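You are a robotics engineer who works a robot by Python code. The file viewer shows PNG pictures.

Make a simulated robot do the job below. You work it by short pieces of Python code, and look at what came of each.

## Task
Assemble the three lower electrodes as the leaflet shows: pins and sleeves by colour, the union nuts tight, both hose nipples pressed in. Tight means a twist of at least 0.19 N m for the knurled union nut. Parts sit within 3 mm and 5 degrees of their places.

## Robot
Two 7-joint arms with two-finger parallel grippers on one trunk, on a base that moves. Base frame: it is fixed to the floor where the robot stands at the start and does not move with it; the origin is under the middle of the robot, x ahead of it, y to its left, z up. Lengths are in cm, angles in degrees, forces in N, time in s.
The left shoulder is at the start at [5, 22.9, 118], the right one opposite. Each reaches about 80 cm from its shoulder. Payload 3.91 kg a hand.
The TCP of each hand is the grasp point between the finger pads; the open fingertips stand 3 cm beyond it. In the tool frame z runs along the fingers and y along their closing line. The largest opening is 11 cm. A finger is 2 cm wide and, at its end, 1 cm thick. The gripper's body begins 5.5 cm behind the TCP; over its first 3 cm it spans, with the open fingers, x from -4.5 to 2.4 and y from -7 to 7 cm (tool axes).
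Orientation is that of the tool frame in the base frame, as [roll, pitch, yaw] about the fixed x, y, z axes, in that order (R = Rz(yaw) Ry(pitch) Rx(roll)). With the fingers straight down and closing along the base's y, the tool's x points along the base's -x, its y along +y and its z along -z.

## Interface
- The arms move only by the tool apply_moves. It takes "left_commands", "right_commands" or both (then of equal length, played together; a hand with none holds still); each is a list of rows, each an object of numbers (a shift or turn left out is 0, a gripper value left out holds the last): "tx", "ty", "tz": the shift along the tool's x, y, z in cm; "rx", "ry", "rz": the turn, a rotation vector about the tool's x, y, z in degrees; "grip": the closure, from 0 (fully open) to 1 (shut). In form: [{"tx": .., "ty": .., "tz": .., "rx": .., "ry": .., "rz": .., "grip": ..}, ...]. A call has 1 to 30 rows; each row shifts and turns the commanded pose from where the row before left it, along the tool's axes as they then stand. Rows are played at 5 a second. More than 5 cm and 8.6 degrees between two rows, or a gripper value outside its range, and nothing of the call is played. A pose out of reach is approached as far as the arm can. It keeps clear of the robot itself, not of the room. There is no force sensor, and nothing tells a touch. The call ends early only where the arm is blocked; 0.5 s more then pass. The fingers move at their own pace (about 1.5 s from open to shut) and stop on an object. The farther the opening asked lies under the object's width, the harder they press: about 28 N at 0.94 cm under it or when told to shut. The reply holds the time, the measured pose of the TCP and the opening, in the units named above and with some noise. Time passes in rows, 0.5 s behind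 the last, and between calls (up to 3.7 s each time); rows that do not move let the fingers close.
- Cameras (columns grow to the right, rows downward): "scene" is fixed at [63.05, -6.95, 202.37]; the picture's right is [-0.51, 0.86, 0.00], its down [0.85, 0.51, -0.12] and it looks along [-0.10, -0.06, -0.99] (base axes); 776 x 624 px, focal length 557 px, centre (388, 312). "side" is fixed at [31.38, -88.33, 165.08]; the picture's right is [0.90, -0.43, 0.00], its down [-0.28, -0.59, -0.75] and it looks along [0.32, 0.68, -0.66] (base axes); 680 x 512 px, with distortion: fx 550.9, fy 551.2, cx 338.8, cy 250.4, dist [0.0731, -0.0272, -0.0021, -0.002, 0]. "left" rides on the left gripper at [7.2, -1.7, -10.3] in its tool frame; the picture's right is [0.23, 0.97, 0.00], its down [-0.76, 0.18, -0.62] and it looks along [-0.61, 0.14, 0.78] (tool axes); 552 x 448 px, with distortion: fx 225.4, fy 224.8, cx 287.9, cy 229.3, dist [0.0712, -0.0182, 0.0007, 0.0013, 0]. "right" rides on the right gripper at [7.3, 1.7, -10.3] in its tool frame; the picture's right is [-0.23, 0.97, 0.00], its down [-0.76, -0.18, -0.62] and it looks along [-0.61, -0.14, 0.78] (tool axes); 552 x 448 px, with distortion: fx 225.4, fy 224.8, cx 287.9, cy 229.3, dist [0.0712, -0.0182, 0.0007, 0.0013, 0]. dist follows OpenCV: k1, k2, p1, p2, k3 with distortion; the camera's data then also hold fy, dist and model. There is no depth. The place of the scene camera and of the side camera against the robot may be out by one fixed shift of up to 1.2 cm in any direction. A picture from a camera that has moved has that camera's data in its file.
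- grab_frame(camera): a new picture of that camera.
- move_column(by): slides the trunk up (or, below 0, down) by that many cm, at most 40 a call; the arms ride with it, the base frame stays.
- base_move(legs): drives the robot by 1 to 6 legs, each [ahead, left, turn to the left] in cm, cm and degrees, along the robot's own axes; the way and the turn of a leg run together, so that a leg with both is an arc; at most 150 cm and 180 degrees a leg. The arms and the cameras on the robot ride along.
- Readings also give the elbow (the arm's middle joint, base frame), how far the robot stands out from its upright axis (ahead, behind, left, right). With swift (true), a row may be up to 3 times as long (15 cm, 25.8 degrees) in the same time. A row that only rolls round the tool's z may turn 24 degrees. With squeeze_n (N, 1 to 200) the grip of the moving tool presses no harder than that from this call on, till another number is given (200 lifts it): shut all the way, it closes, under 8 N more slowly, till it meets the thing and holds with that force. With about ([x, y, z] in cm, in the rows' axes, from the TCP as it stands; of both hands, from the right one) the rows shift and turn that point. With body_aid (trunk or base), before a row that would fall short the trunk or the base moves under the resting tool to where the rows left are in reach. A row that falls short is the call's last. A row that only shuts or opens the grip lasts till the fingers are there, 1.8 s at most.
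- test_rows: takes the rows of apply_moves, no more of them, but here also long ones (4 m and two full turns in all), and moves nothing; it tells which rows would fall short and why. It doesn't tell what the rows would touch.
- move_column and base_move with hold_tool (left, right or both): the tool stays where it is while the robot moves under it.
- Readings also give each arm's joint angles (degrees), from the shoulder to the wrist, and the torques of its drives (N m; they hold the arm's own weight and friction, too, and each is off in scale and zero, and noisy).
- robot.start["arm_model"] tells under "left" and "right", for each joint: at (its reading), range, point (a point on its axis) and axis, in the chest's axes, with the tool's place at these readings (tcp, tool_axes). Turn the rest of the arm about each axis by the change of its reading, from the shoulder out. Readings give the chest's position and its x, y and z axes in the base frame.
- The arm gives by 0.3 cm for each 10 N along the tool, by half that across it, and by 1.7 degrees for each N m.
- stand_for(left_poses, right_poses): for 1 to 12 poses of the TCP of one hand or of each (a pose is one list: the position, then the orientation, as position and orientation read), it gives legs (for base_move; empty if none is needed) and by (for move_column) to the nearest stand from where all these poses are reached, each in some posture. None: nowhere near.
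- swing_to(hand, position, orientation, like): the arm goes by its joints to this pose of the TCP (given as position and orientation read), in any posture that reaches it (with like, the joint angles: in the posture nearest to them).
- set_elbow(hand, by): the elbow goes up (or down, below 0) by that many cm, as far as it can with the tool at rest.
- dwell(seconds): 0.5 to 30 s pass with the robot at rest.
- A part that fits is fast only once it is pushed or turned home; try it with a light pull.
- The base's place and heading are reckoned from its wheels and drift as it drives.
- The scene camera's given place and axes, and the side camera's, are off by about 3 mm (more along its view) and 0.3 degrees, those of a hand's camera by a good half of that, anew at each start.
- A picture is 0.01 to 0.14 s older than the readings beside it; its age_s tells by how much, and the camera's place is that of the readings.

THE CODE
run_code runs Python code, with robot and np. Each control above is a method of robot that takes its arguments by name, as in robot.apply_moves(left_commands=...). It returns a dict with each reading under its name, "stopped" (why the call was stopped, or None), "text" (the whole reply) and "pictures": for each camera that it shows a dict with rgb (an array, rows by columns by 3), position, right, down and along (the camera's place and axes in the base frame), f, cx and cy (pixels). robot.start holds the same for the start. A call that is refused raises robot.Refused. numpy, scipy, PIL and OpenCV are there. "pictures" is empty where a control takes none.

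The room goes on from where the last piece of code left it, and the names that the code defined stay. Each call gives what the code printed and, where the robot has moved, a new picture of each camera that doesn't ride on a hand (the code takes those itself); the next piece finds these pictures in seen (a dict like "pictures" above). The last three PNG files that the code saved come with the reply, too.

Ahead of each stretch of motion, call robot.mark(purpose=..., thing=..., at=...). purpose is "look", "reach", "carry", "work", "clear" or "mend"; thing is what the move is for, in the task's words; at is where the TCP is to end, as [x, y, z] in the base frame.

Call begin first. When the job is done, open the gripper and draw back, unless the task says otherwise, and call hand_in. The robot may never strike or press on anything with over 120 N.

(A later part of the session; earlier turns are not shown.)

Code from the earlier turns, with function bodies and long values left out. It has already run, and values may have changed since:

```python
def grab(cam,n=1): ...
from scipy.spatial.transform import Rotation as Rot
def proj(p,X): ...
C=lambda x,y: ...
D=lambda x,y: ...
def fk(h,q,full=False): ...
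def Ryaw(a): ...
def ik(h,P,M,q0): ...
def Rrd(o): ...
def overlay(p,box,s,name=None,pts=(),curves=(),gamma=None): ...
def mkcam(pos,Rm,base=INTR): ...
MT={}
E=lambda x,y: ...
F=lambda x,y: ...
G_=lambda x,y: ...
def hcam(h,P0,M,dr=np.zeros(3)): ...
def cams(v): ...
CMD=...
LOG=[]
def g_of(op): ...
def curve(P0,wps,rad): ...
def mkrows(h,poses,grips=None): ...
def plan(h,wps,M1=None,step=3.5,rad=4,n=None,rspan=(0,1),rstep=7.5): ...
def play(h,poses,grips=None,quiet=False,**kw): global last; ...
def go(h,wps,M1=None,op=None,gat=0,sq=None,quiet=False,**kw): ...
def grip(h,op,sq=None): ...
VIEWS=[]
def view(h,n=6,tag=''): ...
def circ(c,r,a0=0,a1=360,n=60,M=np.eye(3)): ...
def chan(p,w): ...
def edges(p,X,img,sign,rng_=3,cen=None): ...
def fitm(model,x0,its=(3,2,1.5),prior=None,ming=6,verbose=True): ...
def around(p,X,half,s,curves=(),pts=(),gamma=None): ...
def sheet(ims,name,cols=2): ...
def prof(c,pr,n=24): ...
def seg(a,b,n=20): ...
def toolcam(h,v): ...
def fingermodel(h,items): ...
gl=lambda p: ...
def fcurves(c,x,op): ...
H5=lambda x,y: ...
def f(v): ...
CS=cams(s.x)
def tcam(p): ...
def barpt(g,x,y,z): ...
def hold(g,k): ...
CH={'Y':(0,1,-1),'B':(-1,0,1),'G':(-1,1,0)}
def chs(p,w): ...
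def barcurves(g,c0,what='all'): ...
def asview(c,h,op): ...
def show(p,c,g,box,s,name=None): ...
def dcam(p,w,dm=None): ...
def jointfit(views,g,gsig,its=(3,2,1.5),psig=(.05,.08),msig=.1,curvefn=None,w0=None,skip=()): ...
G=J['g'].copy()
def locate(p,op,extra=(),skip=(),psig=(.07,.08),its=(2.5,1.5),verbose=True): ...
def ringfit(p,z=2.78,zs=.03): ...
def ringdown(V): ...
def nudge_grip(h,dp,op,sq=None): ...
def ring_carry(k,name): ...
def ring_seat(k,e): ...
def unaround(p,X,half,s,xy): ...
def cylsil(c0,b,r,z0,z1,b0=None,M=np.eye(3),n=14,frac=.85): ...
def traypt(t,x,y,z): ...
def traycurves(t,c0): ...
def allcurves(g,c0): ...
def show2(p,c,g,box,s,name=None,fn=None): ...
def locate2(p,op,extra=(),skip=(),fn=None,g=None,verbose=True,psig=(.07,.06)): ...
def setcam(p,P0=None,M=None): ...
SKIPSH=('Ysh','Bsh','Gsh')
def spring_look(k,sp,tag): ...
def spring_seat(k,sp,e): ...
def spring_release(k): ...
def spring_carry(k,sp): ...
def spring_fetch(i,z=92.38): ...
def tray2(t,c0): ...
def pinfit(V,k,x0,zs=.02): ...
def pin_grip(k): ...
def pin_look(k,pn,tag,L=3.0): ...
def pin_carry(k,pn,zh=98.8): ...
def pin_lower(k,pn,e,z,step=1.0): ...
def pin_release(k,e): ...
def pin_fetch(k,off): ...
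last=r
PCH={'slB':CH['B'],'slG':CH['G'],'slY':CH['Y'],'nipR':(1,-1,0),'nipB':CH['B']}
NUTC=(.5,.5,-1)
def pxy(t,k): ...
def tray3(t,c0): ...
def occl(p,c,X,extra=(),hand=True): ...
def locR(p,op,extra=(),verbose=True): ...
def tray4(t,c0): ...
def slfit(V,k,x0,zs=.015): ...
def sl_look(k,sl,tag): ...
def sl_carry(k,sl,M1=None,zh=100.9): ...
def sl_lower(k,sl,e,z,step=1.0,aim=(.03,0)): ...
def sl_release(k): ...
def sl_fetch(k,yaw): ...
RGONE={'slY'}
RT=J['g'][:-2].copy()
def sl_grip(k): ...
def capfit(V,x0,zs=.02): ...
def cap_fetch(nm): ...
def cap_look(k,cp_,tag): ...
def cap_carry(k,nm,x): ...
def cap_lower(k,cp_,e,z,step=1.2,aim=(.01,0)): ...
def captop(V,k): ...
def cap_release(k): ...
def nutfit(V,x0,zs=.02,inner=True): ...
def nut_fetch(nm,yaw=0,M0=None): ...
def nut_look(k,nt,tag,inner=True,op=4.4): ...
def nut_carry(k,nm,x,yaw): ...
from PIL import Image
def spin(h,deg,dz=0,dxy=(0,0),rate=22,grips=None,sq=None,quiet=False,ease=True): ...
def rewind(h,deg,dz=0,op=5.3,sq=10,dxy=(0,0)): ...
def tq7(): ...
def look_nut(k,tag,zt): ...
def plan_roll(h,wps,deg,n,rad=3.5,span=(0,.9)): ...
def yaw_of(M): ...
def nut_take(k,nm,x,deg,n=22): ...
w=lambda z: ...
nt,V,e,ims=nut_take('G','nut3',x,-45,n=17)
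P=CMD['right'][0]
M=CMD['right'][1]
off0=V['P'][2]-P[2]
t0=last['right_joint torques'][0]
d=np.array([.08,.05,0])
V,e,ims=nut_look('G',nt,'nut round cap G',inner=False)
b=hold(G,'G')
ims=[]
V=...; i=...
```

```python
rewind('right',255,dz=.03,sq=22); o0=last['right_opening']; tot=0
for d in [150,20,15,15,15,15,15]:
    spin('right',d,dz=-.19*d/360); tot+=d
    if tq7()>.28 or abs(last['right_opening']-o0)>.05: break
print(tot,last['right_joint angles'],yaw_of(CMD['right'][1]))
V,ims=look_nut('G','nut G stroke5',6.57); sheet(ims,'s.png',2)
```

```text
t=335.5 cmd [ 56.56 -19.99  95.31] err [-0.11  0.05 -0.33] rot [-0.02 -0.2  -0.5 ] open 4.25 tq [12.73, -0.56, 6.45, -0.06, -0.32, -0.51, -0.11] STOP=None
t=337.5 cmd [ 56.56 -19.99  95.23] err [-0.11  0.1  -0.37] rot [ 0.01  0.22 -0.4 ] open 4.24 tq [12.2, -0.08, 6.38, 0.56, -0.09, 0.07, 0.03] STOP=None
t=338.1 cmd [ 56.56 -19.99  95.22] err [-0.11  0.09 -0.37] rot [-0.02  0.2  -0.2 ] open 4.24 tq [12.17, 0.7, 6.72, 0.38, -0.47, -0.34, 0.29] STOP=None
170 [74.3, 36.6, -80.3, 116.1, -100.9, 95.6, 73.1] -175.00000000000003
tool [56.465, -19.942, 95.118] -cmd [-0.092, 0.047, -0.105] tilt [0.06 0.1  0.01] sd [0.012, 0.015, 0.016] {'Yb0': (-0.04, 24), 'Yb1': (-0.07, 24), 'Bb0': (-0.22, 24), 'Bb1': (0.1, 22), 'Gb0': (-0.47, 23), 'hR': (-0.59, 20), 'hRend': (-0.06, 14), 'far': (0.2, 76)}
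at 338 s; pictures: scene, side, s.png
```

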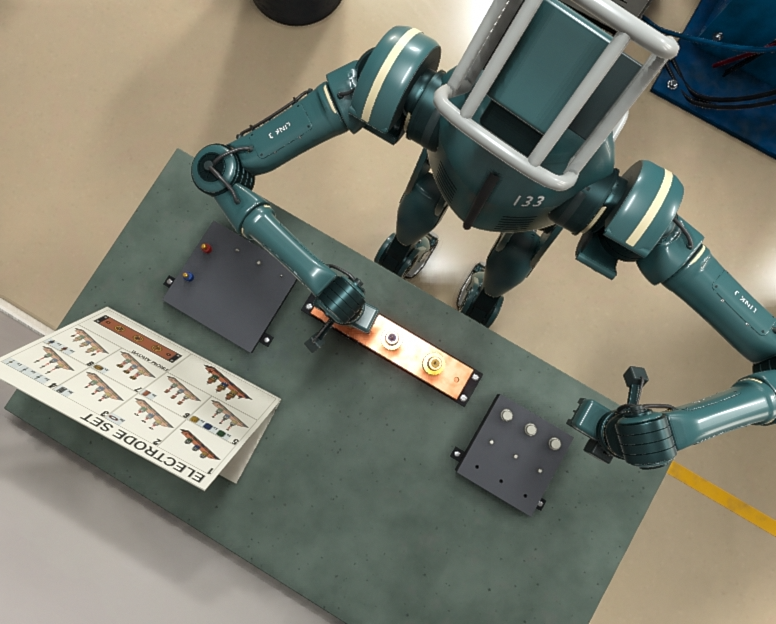

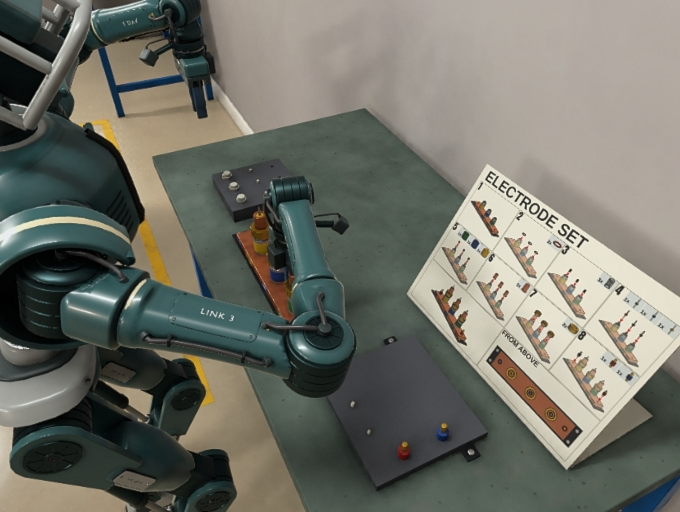

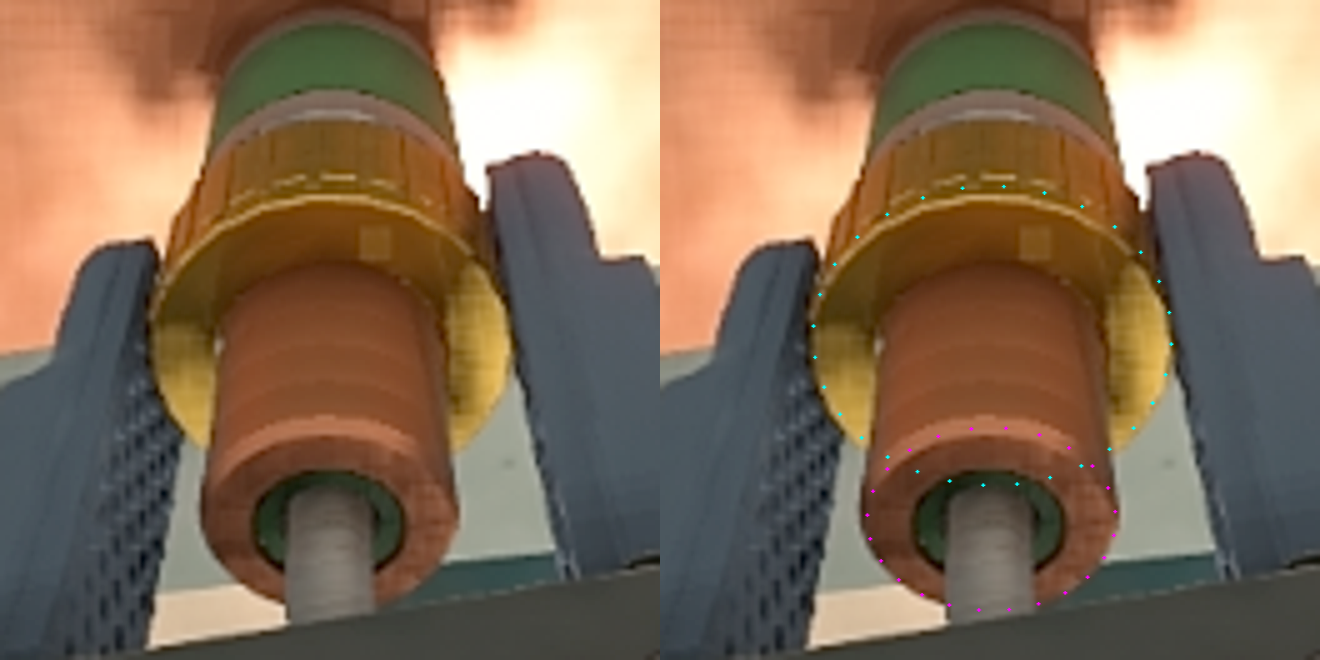

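```python
spin('right',8,dz=0)
vs=[v for v in VIEWS if v['h']=='right']
cand=[]
for v in vs:
    for nm in ('nipR','nipB'):
        X=np.r_[pxy(RT,nm),88.2]; uv=proj(v,X)[0]; d=np.linalg.norm(X-v['position']); dz=(X-v['position'])@v['along']
        if dz>0 and 30<uv[0]<520 and 30<uv[1]<230 and d<30: cand.append((d,nm,v))
cand.sort(key=lambda t:t[0]); print([(round(d,1),nm,v['tag']) for d,nm,v in cand[:8]])
sheet([around(v,np.r_[pxy(RT,nm),88.2],30,8,gamma=.7) for d,nm,v in cand[:8]],'s.png',4)
```

```text
t=338.6 cmd [ 56.56 -19.99  95.22] err [-0.11  0.09 -0.37] rot [0.11 0.19 0.2 ] open 4.24 tq [12.29, 0.16, 7.0, 0.5, -0.52, -0.3, 0.33] STOP=None
[(np.float64(12.8), 'nipR', 'slY down'), (np.float64(12.9), 'nipR', 'sl gripped Y'), (np.float64(13.0), 'nipR', 'sl pre Y'), (np.float64(15.4), 'nipR', 'cap gripped G'), (np.float64(15.5), 'nipR', 'cap down cap3'), (np.float64(16.3), 'nipB', 'cap gripped G'), (np.float64(16.4), 'nipB', 'cap down cap3'), (np.float64(19.4), 'nipB', 'cap gripped B')]
at 339 s; pictures: scene, side, s.png
```

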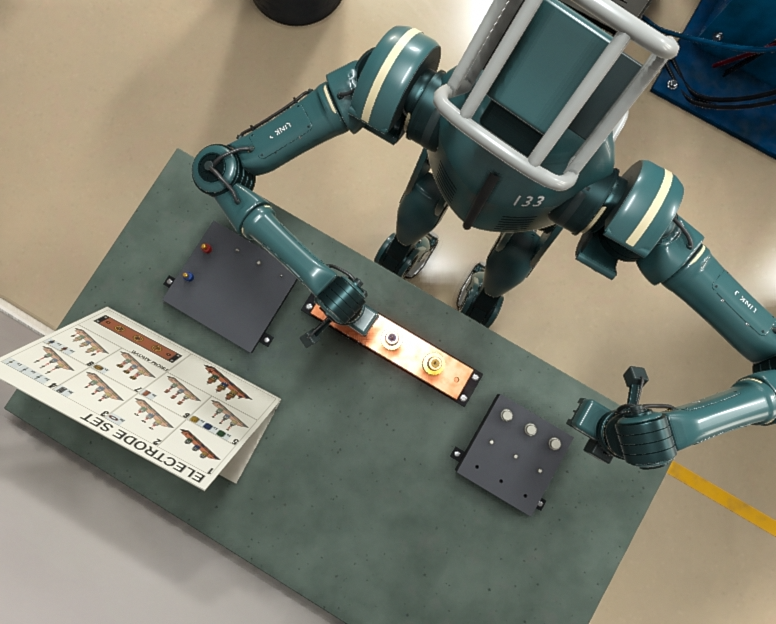

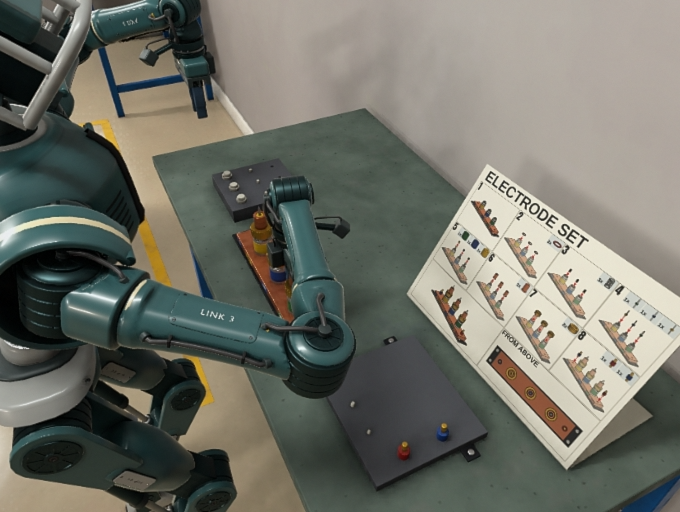

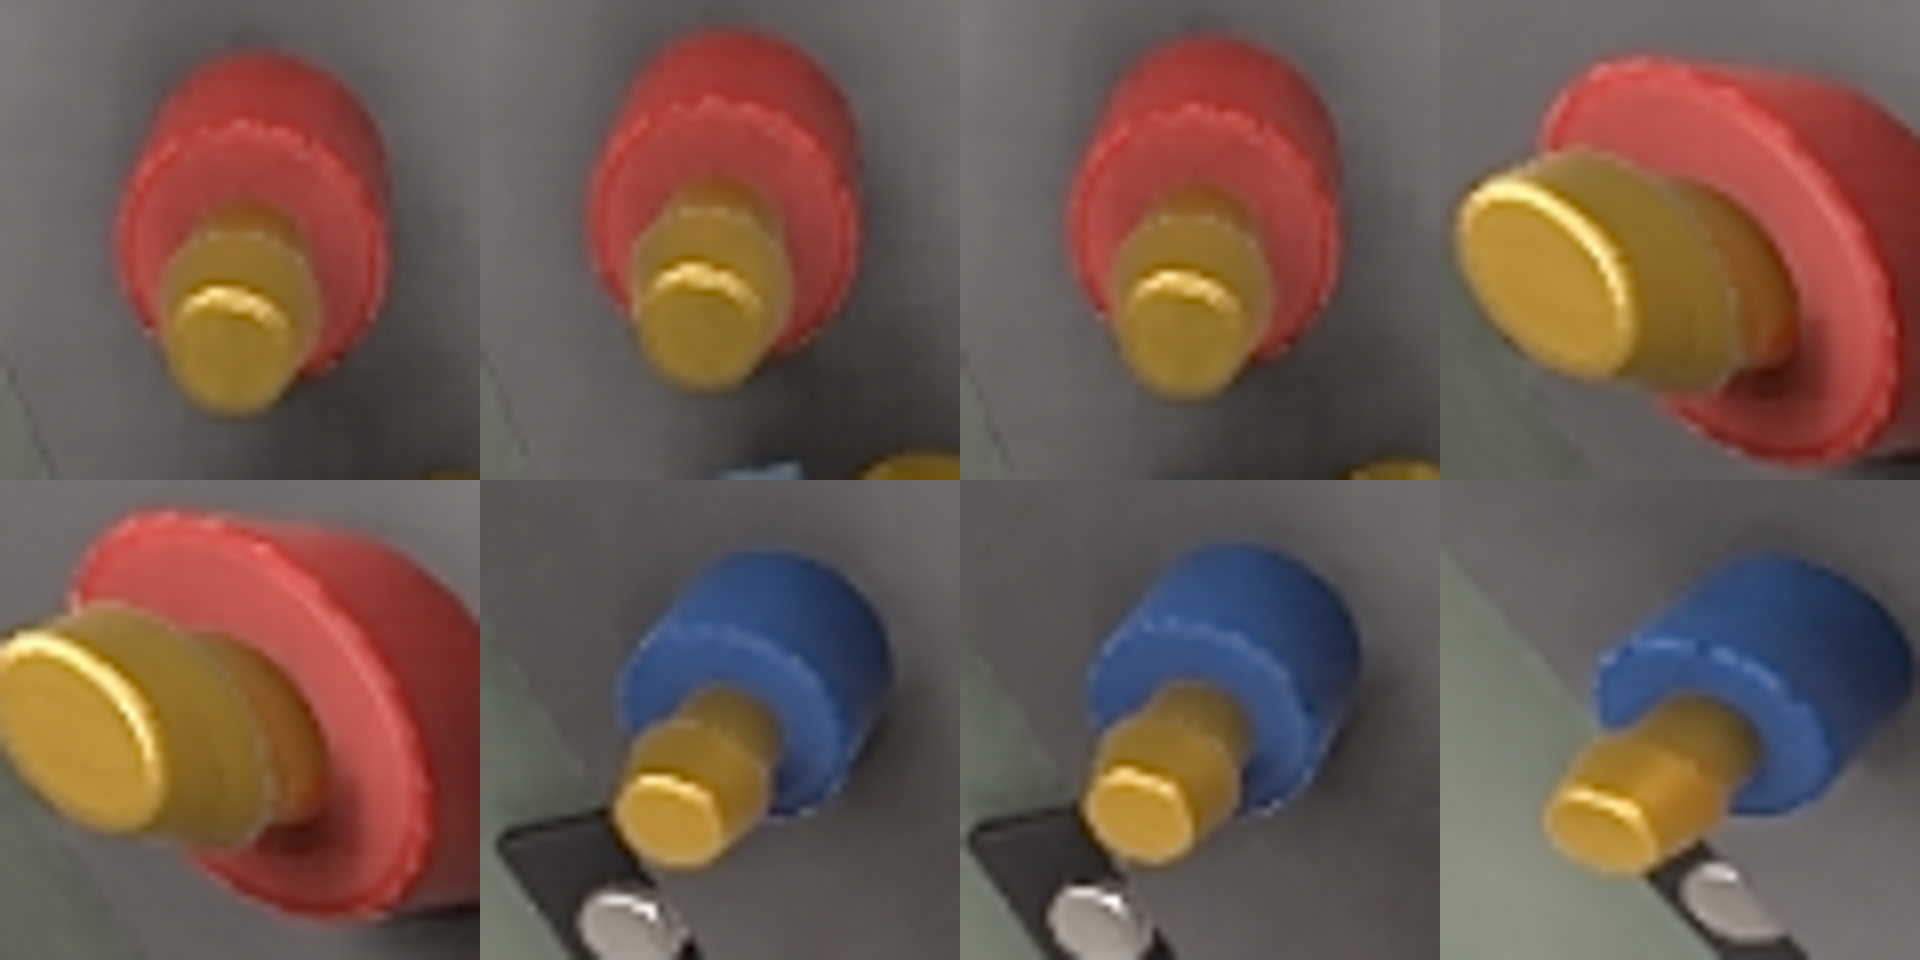

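```python
spin('right',7,dz=0); print(yaw_of(CMD['right'][1]),last['right_joint angles'])
print(RT); print(CH.keys(), NUTC, PCH); print(G, SKIPSH)
```

```text
t=339.4 cmd [ 56.56 -19.99  95.22] err [-0.08  0.02 -0.25] rot [ 0.  -0.   0.3] open 4.26 tq [11.66, -0.62, 6.29, 1.17, 0.23, -0.45, 0.5] STOP=None
169.99999999999997 [73.5, 36.4, -79.4, 116.2, -101.6, 96.4, 87.6]
[ 86.46   0.75   1.4    1.23   4.07   0.77   1.43   0.15   2.15   2.17   1.33   0.87   1.75   0.37   3.23 -56.42  73.71   0.01   0.33   0.42   0.27  57.67
 -44.78  56.8  -49.52  63.08 -53.36  63.9  -38.41  68.47 -42.69  68.44 -48.05  59.02 -39.02  61.92 -46.66  69.58 -37.07  59.72 -53.93  66.7  -53.87]
dict_keys(['Y', 'B', 'G']) (0.5, 0.5, -1) {'slB': (-1, 0, 1), 'slG': (-1, 1, 0), 'slY': (0, 1, -1), 'nipR': (1, -1, 0), 'nipB': (-1, 0, 1)}
[ 56.3  -10.43  87.48   0.01   9.52  15.5    0.52   3.52  17.51   1.94   0.76   3.35   1.63   5.41   0.7    5.75] ('Ysh', 'Bsh', 'Gsh')
at 339 s; pictures: scene, side
```

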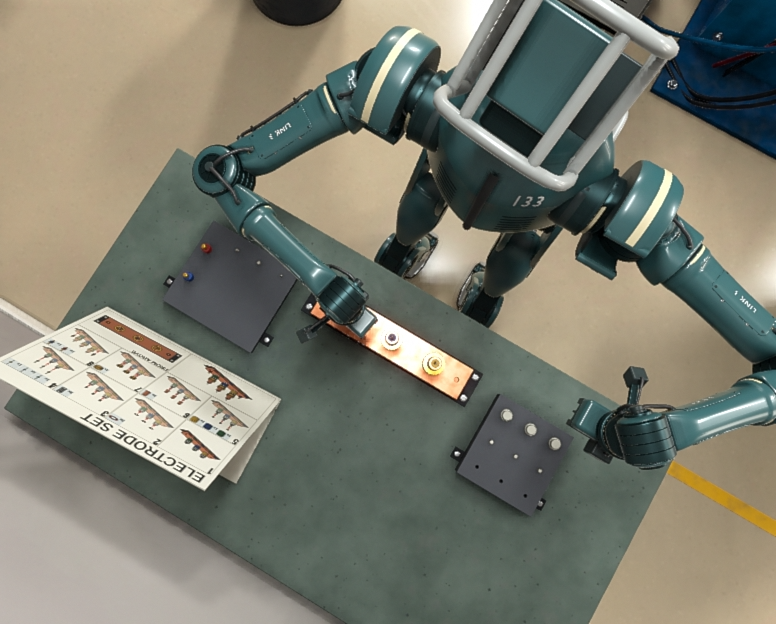

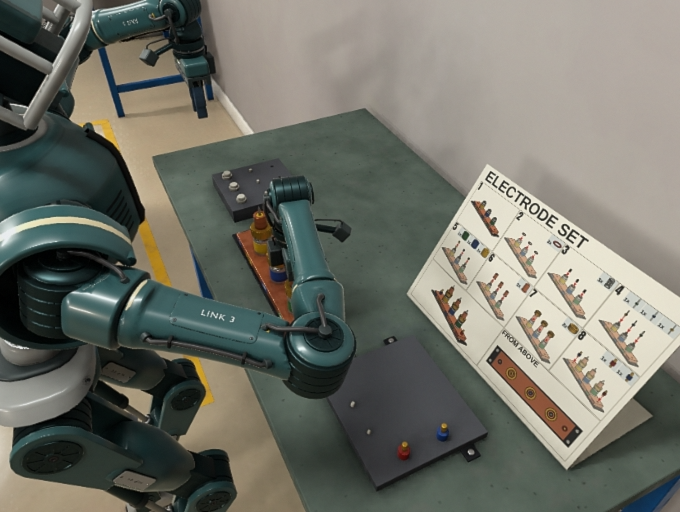

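```python
P,M=CMD['right']; b=hold(G,'G')
robot.mark(purpose='clear',thing='union nut on the green holder',at=[b[0],b[1],105])
grip('right',5.5)
nm='nipR'; t=pxy(RT,nm)+[.22,-.06]; robot.mark(purpose='reach',thing='red hose nipple',at=[*t,90.0])
n=19; ps=plan_roll('right',[[P[0],P[1],105.5],[57.5,-32,104.0],[*t,98],[*t,90.0]],-65,n,span=(.1,.8))
print(np.round([p for p,_ in ps],1).tolist())
gr=[None]*n; gr[8]=g_of(3.2)
play('right',ps,gr); print(last['right_joint angles'],yaw_of(CMD['right'][1]))
V=locR(view('right',8,'nip down '+nm),3.2); bot=np.r_[pxy(RT,nm),RT[0]]; e=V['M'].T@(bot-V['P']); print('nipple bottom in tool',e)
def nipcurves(T,M=np.eye(3),up=-1):
    ez=M[:,2]*up
    return [circ(T,.87,n=24,M=M),circ(T+ez*1.75,.87,n=24,M=M),circ(T+ez*3.23,.37,n=16,M=M)]
S=grab('side',6)
sheet([around(V,bot+[0,0,1.5],45,7,gamma=.7),around(V,bot+[0,0,1.5],45,7,nipcurves(bot,up=1),gamma=.7),overlay(S,(480,330,600,460),5)],'s.png',3)
```

```text
t=340.1 cmd [ 56.56 -19.99  95.22] err [-0.09  0.09 -0.29] rot [ 0.1  -0.02  0.  ] open 5.44 tq [11.65, 0.13, 5.83, 1.22, -0.04, 0.08, 0.05] STOP=None
[[56.6, -20.0, 95.6], [56.6, -20.0, 96.7], [56.6, -20.0, 98.6], [56.6, -20.0, 101.2], [56.6, -20.8, 104.4], [56.9, -24.1, 105.0], [57.2, -27.7, 104.5], [57.5, -31.2, 104.0], [57.8, -34.6, 103.3], [58.2, -38.1, 102.3], [58.6, -41.5, 101.4], [58.9, -44.9, 100.5], [59.3, -48.3, 99.5], [59.7, -51.7, 98.5], [59.9, -53.8, 96.0], [59.9, -54.0, 93.4], [59.9, -54.0, 91.5], [59.9, -54.0, 90.4], [59.9, -54.0, 90.0]]
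t=344.4 cmd [ 59.94 -53.99  90.  ] err [-0.2   0.05 -0.4 ] rot [-0.06 -0.08 -0.2 ] open 3.23 tq [9.03, 4.81, 6.47, 0.67, 0.1, 0.03, -0.02] STOP=None
[64.9, 77.3, -77.6, 96.4, -96.9, 78.5, -35.5] -125.00000000000004
tool [59.797, -53.9, 89.917] -cmd [-0.144, 0.087, -0.083] tilt [-0.04 -0.06 -0.15] sd [0.047, 0.046, 0.057] {'nipRs': 0.05}
nipple bottom in tool [-0.07 -0.05  3.45]
at 344 s; pictures: scene, side, s.png
```

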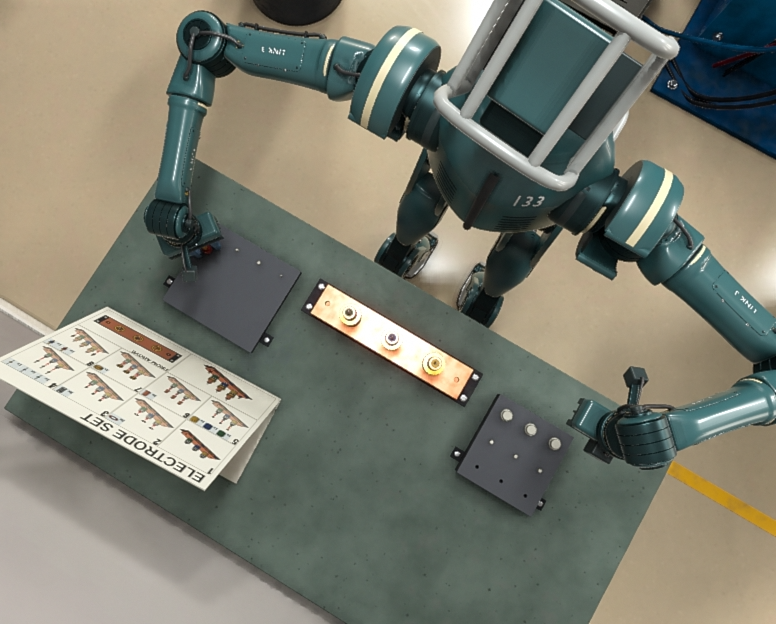

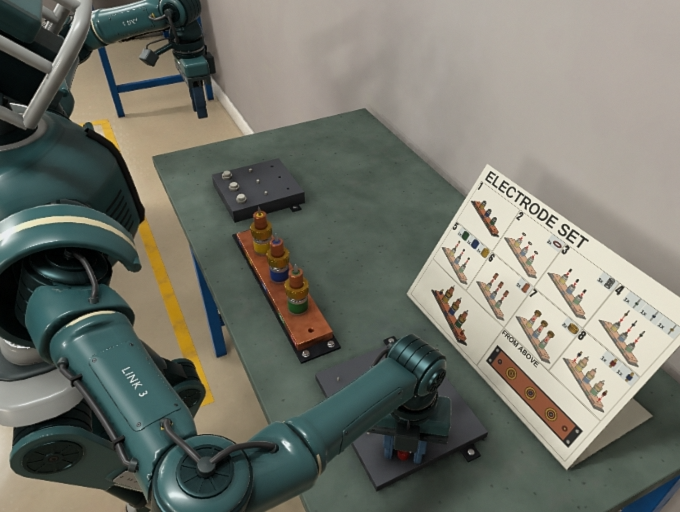

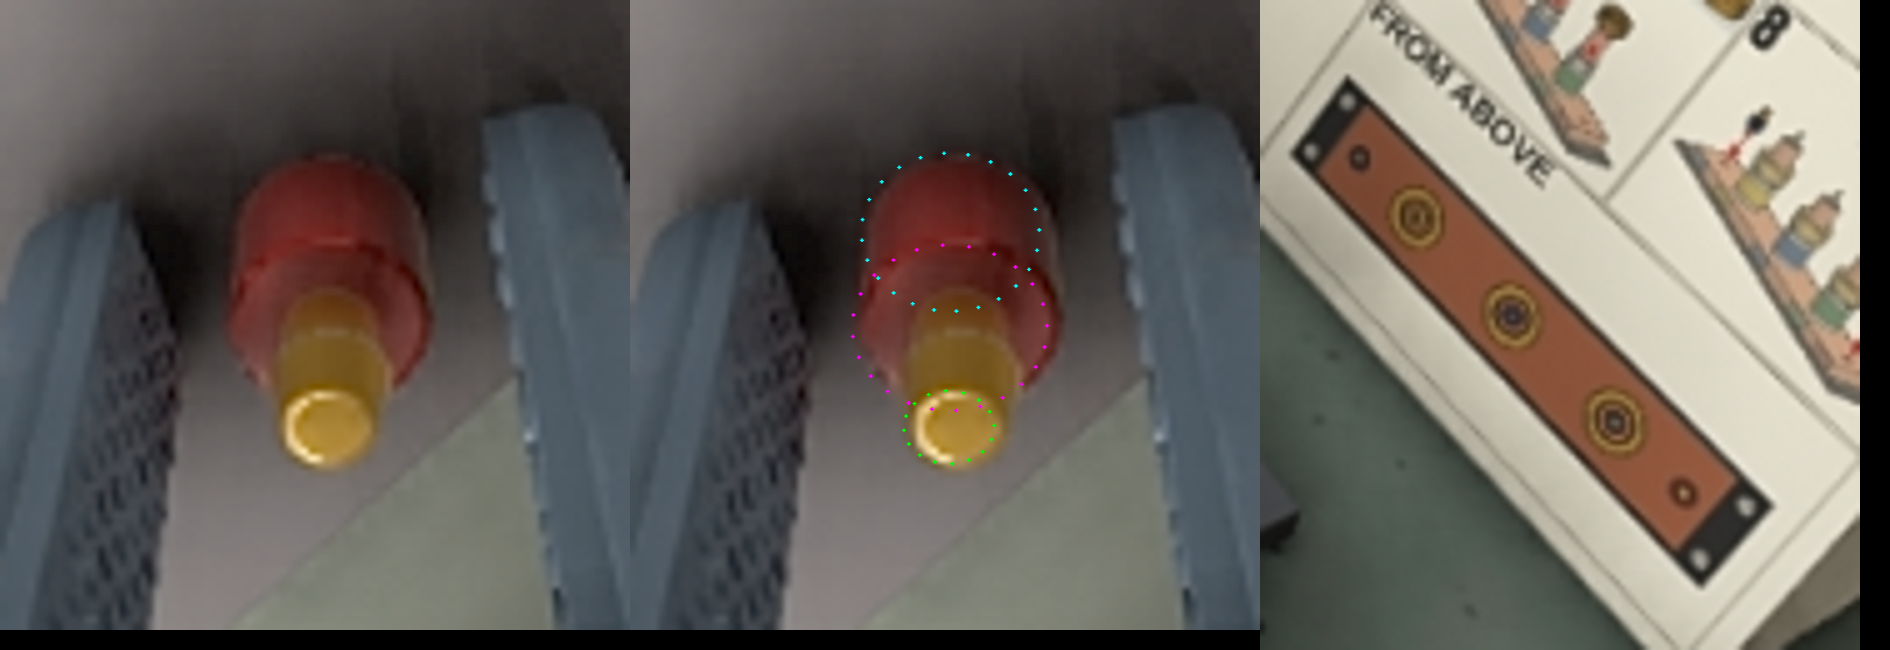

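```python
UP=np.diag([1.,-1,-1])
def nipfit(V,nm,x0,zs=.03,ts=.01,w=None,verbose=True,its=(3,2,1.5)):
    "x: bottom centre of the coloured body in the tool frame, tilt about y, tilt about x, radius"
    c=tcam(V); im=chs(V,w or PCH[nm]); imb=chs(V,(0,1,-1)); c0=np.array(MT['right'])
    def m(x):
        R=Rot.from_rotvec([x[4],x[3],0]).as_matrix()@UP; T=x[:3]; ez=R[:,2]
        s=cylsil(c0,T,x[5],0.03,1.72,b0=x0[:3],M=R); a=np.degrees(np.arctan2(*(R.T@(c0-x0[:3]))[[1,0]]))
        o=[(c,s[k][0],im,-1,s[k][1]) for k in 'lrb']
        for a0,a1 in((a+92,a+130),(a-130,a-92)): o.append((c,circ(T+ez*1.72,x[5],a0,a1,6,R),im,-1,T+ez*1.72))
        o.append((c,circ(T+ez*(3.23+x[6]),.375,a+180-85,a+180+85,14,R),imb,-1,T+ez*3.23))
        return o
    return fitm(m,np.r_[x0[:3],0,0,.89,0],its=its,prior=lambda y:[(y[2]-x0[2])/zs,y[3]/ts,y[4]/ts,(y[5]-.89)/.03,y[6]/.05],verbose=verbose,ming=4)[0]
def nipdraw(V,x,L=None):
    R=V['M']@Rot.from_rotvec([x[4],x[3],0]).as_matrix()@UP; T=V['P']+V['M']@x[:3]; ez=R[:,2]
    cv=[circ(T,x[5],n=24,M=R),circ(T+ez*1.72,x[5],n=24,M=R),circ(T+ez*(3.23+x[6]),.375,n=16,M=R)]
    if L: cv.append(circ(T-ez*L,.45,n=16,M=R))
    return T,cv
x=nipfit(V,'nipR',np.array([-.07,.04,3.45]))
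T,cv=nipdraw(V,x); sheet([around(V,T+[0,0,1.5],45,7,cv,gamma=.7)],'s.png',1)
```

```text
fit [-0.131, 0.03, 3.456, -0.006, -0.002, 0.879, -0.017] sd [0.02, 0.009, 0.03, 0.01, 0.004, 0.005, 0.032] rms px 0.28 used [8, 8, 14, 6, 6, 14]
at 344 s; pictures: s.png
```

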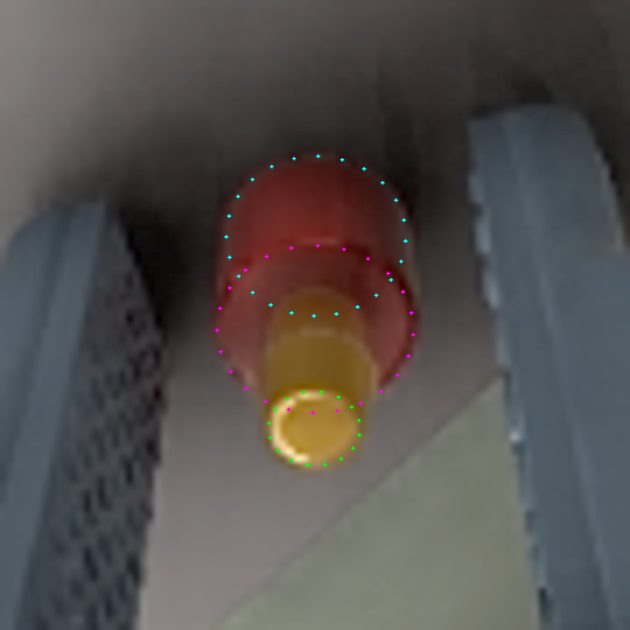

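```python
grip('right',0,sq=200); zr=[LOG[-2][3]['right_position'][2],last['right_position'][2]]
RGONE.add('nipR'); z0=np.mean(zr)+.17-RT[0]; print('z in tool',z0)
Vg=setcam(view('right',8,'nipR gripped')); x=nipfit(Vg,'nipR',np.array([-.13+(3.456-z0)*.53,.0,z0]),zs=.02)
assert 1.5<last['right_opening']<1.9
hR=barpt(G,0,-G[5],0.); print(hR)
robot.mark(purpose='carry',thing='red hose nipple to the hole at the green end',at=[hR[0],hR[1],hR[2]+x[2]])
P0,M=CMD['right']; t=hR[:2]+[.15,-.04]-(M@[x[0],x[1],0])[:2]
go('right',[P0+[0,0,6.0],[*t,96.5],[*t,hR[2]+2.6+x[2]+.12]],rad=2.5,step=3.6)
V=locate(view('right',8,'nipR over hole'),1.8,[(0,0,1.1,0.0,5.5)],skip=SKIPSH)
T,cv=nipdraw(V,x); print('body bottom rel hole',T-hR)
Image.fromarray(np.uint8(np.clip(V['rgb'],0,255))).resize((1104,896),Image.LANCZOS).save('r.png')
S=grab('side',8); S.update({k:CS['T'][k] for k in ('position','right','down','along')}) if abs(CS['T']['position'][2]-165)<5 else S.update({k:CS['S'][k] for k in ('position','right','down','along')})
sheet([around(V,T,45,7,gamma=.7),around(V,T,45,7,cv+[circ(hR,.52,n=20)],gamma=.7),around(S,T,22,14,gamma=.7)],'s.png',3)
```

```text
t=345.1 cmd [ 59.94 -53.99  90.  ] err [-0.19  0.03 -0.38] rot [-0.12 -0.16 -0.2 ] open 1.66 tq [8.68, 4.36, 5.95, 0.68, 0.15, 0.07, 0.01] STOP=None
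z in tool 3.3167858566176562
fit [0.013, -0.088, 3.318, 0.001, 0.01, 0.836, -0.058] sd [0.017, 0.01, 0.02, 0.009, 0.005, 0.006, 0.034] rms px 0.54 used [8, 8, 13, 6, 6, 14]
[ 56.42 -25.93  87.48]
t=348.3 cmd [ 56.63 -26.04  93.52] err [ 0.06  0.05 -0.22] rot [-0.06 -0.08 -0.2 ] open 1.66 tq [10.96, 0.87, 5.91, 1.17, -0.11, -0.05, 0.0] STOP=None
tool [56.511, -25.891, 93.493] -cmd [-0.122, 0.145, -0.028] tilt [-0.03 -0.03 -0.09] sd [0.017, 0.017, 0.059] {'Gb0': (-0.22, 18), 'Gb1': (0.15, 18), 'far': (-0.02, 27)}
body bottom rel hole [0.03 0.1  2.69]
at 348 s; pictures: scene, side, r.png, s.png
```

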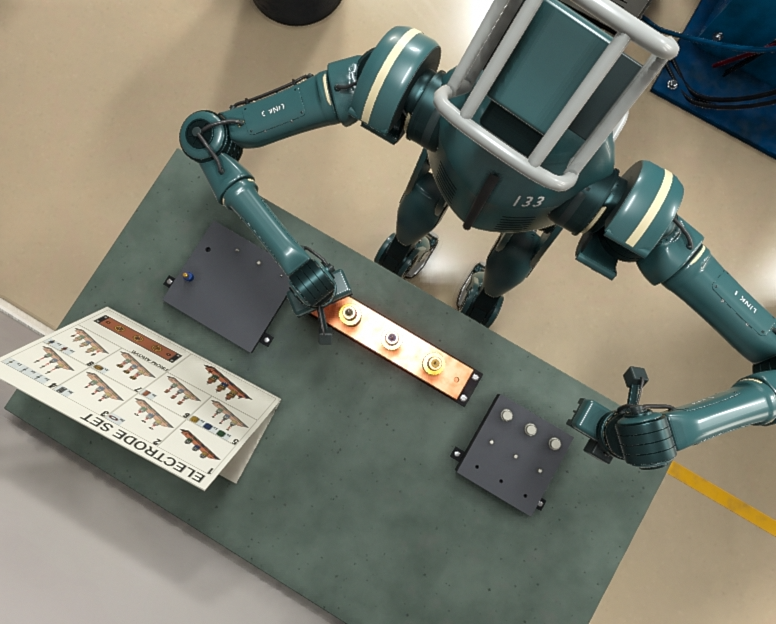

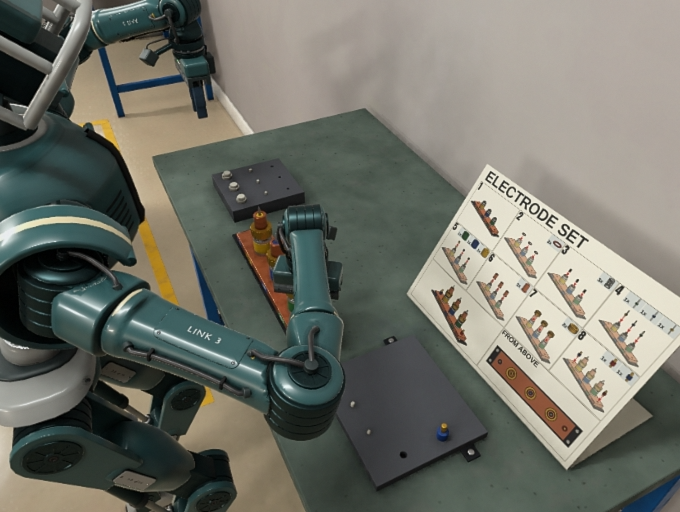

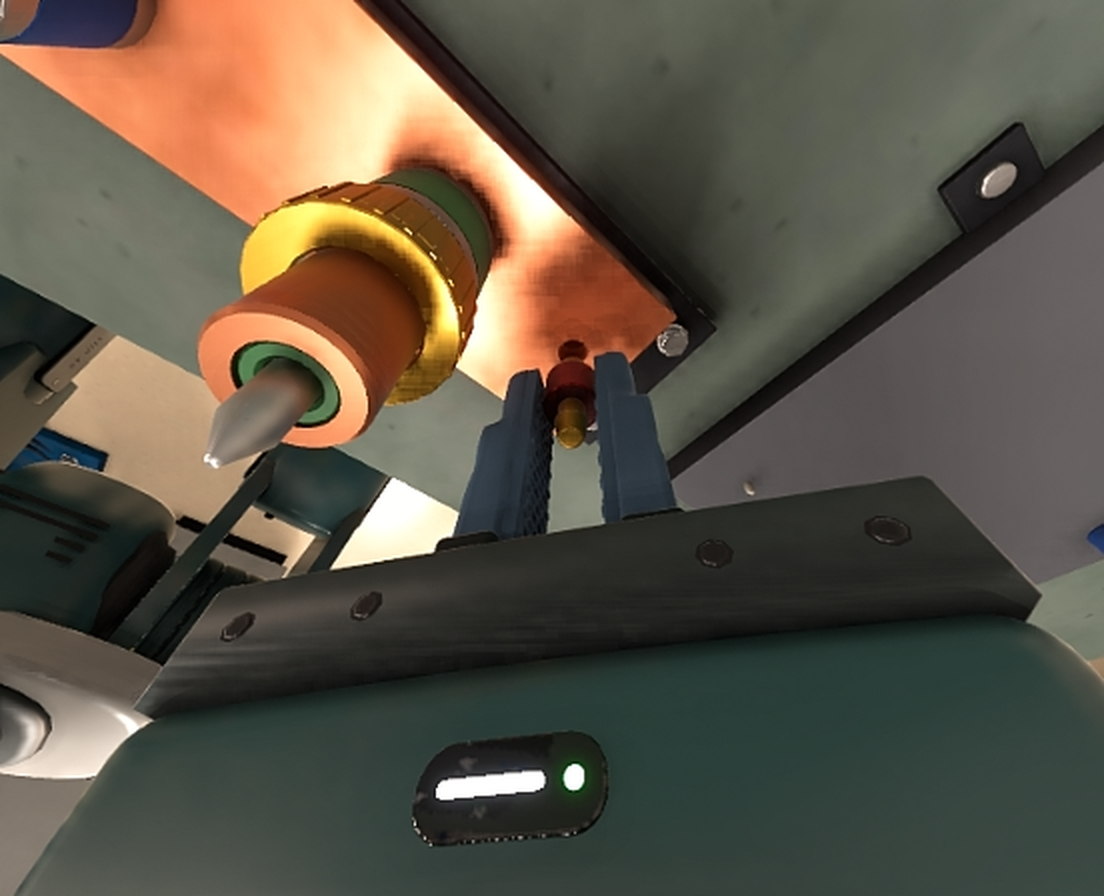

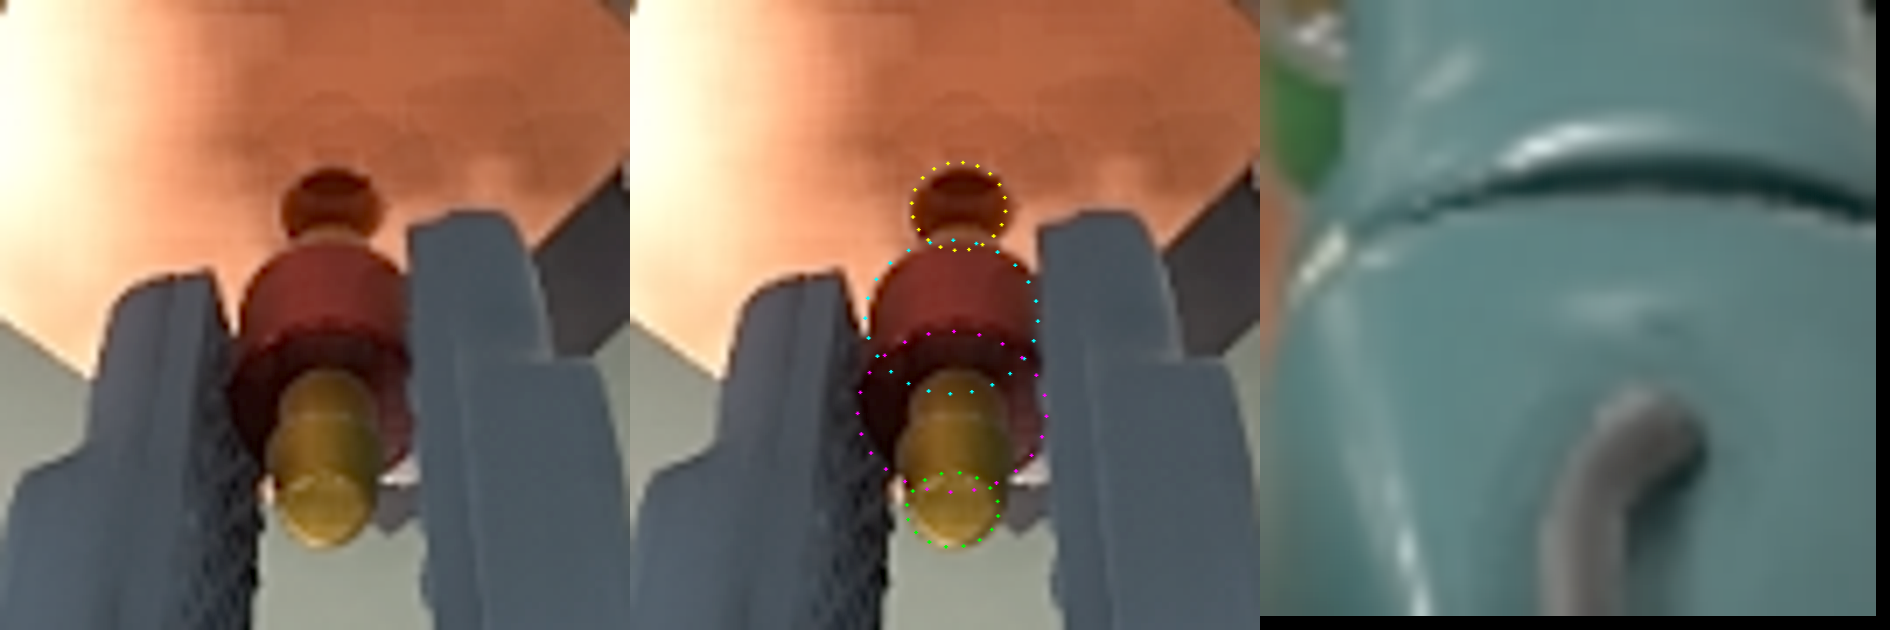

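```python
LUM=(.2,.6,.2)
def nipfit2(V,x0,zs=.02,verbose=True,ts=.015):
    c=tcam(V); im=chs(V,LUM); imb=chs(V,(0,1,-1)); c0=np.array(MT['right'])
    def m(x):
        R=Rot.from_rotvec([x[4],x[3],0]).as_matrix()@UP; T=x[:3]; ez=R[:,2]; a=np.degrees(np.arctan2(*(R.T@(c0-x0[:3]))[[1,0]]))
        o=[(c,circ(T+ez*.03,x[5],a0,a1,8,R),im,1,T) for a0,a1 in((a-62,a-28),(a+28,a+62))]
        o.append((c,circ(T+ez*(3.23+x[6]),.375,a+180-75,a+180+75,14,R),imb,-1,T+ez*3.23))
        return o
    return fitm(m,np.r_[x0[:3],0,0,.88,0],its=(2.5,1.5),prior=lambda y:[(y[2]-x0[2])/zs,y[3]/ts,y[4]/.004,(y[5]-.88)/.01,(y[6]+.017)/.02,y[1]/.03],verbose=verbose,ming=3)[0]
def holefit(V,h,span=105):
    im=chs(V,LUM); d=V['position']-h; a=np.degrees(np.arctan2(d[1],d[0]))
    def m(y):
        c=np.r_[y[:2],h[2]]; return [(V,circ(c,y[2],a-span,a+span,22),im,1,c)]
    return fitm(m,np.r_[h[:2],.54],its=(2.5,1.5),prior=lambda y:[(y[2]-.54)/.03])[0]
x=nipfit2(V,np.array([-.03,0,3.32])); hf=holefit(V,hR); hh=np.r_[hf[:2],hR[2]]
T,cv=nipdraw(V,x); print('body bottom rel hole',T-hh,'in tool axes',V['M'].T@(T-hh))
R=V['M']@Rot.from_rotvec([x[4],x[3],0]).as_matrix()@UP
cv2=[circ(T-R[:,2]*L,.47,n=30,M=R) for L in (1.2,1.6)]
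sheet([around(V,T,32,14,cv+[circ(hh,hf[2],n=20)],gamma=.6),around(V,T-[0,0,1],16,28,cv2,gamma=.6)],'s.png',2)
```

```text
fit [-0.034, -0.021, 3.32, -0.029, -0.006, 0.881, -0.018] sd [0.019, 0.009, 0.02, 0.009, 0.004, 0.01, 0.02] rms px 0.21 used [8, 8, 14]
fit [56.362, -26.038, 0.567] sd [0.011, 0.012, 0.009] rms px 0.19 used [22]
body bottom rel hole [0.11 0.13 2.69] in tool axes [ 0.17  0.02 -2.69]
Traceback (most recent call last):
  File "code113", line 19, in <module>
    sheet([around(V,T,32,14,cv+[circ(hh,hf[2],n=20)],gamma=.6),around(V,T-[0,0,1],16,28,cv2,gamma=.6)],'s.png',2)
           ~~~~~~^^^^^^^^^^^^^^^^^^^^^^^^^^^^^^^^^^^^^^^^^^^^^
  File "code13", line 4, in around
    return overlay(p,box,s,curves=[proj(p,x) for x in curves],pts=[proj(p,x) for x in pts],gamma=gamma)
  File "code9", line 15, in overlay
    for q in tf(uv): cv2.circle(im,(int(q[0]*16),int(q[1]*16)),20,cols[i%6],-1,cv2.LINE_AA,4)
                     ^^^^^^^^^^
AttributeError: 'list' object has no attribute 'circle'
at 348 s; pictures: none, as the robot has not moved
```

```python
import cv2
cvs=[circ(T-R[:,2]*L,.47,n=30,M=R) for L in (1.2,1.6)]
sheet([around(V,T,32,14,cv+[circ(hh,hf[2],n=20)],gamma=.6),around(V,T-[0,0,1],16,28,cvs,gamma=.6)],'s.png',2)
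import types,dis
mine={'R','S','T','w','x','e','V','n','t','b','d','r','c','box','cv','P','M','P0','M1','top','bot','gr','ps','hh','hf','z0','zr','vs','cand','tot','o0','i','i2','ims','nm','t0','off0'}
def gl(co):
    s={i.argval for i in dis.get_instructions(co) if i.opname=='LOAD_GLOBAL'}
    for k in co.co_consts:
        if isinstance(k,types.CodeType): s|=gl(k)
    return s
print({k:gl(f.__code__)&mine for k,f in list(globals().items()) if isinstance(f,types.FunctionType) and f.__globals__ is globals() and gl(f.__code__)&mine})
```

```text
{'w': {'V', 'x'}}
at 348 s; pictures: s.png
```

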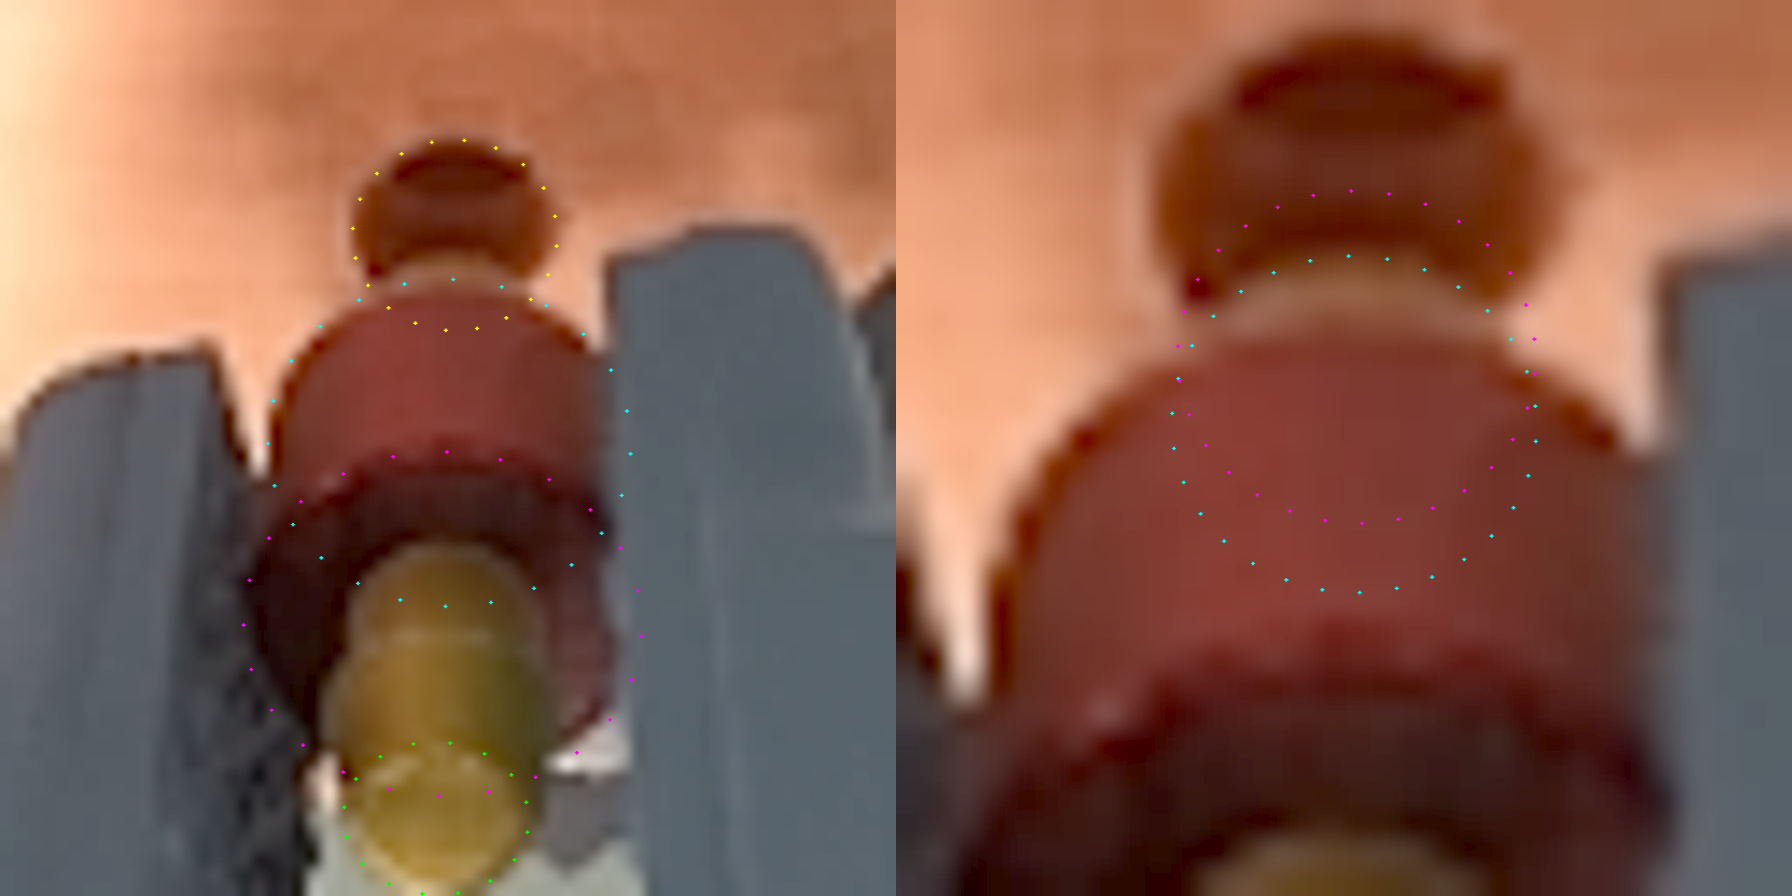

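```python
def nip_look(h,x,tag,L=1.2):
    V=locate(view('right',10,tag),1.8,[(0,0,1.1,0.0,5.5)],skip=SKIPSH)
    T,cv=nipdraw(V,x); R=V['M']@Rot.from_rotvec([x[4],x[3],0]).as_matrix()@UP
    print('body bottom rel model hole',T-h,'tool axes',V['M'].T@(T-h))
    return V,T,[around(V,T+[0,0,.5],32,10,gamma=.6),around(V,T+[0,0,.5],32,10,cv+[circ(T-R[:,2]*L,.47,n=24,M=R),circ(h,.56,n=24)],gamma=.6)]
x=np.array([-.01,-.02,3.32,-.012,-.004,.86,-.018])
P,M=CMD['right']
go('right',[P+M@[-.16,-.02,0]+[0,0,-1.12]],n=3)
V,T,ims=nip_look(hh,x,'nipR at hole'); sheet(ims,'s.png',2)
```

```text
t=349.3 cmd [ 56.52 -26.16  92.4 ] err [-0.14  0.16 -0.37] rot [-0.06 -0.08 -0.2 ] open 1.66 tq [11.05, 0.56, 6.0, 1.2, -0.02, -0.02, -0.07] STOP=None
tool [56.375, -25.981, 92.338] -cmd [-0.15, 0.174, -0.063] tilt [-0.03 -0.04 -0.09] sd [0.016, 0.018, 0.055] {'Gb0': (-0.25, 16), 'Gb1': (0.09, 15), 'far': (-0.03, 26)}
body bottom rel model hole [-0.01  0.06  1.53] tool axes [ 0.04 -0.04 -1.53]
at 349 s; pictures: scene, side, s.png
```

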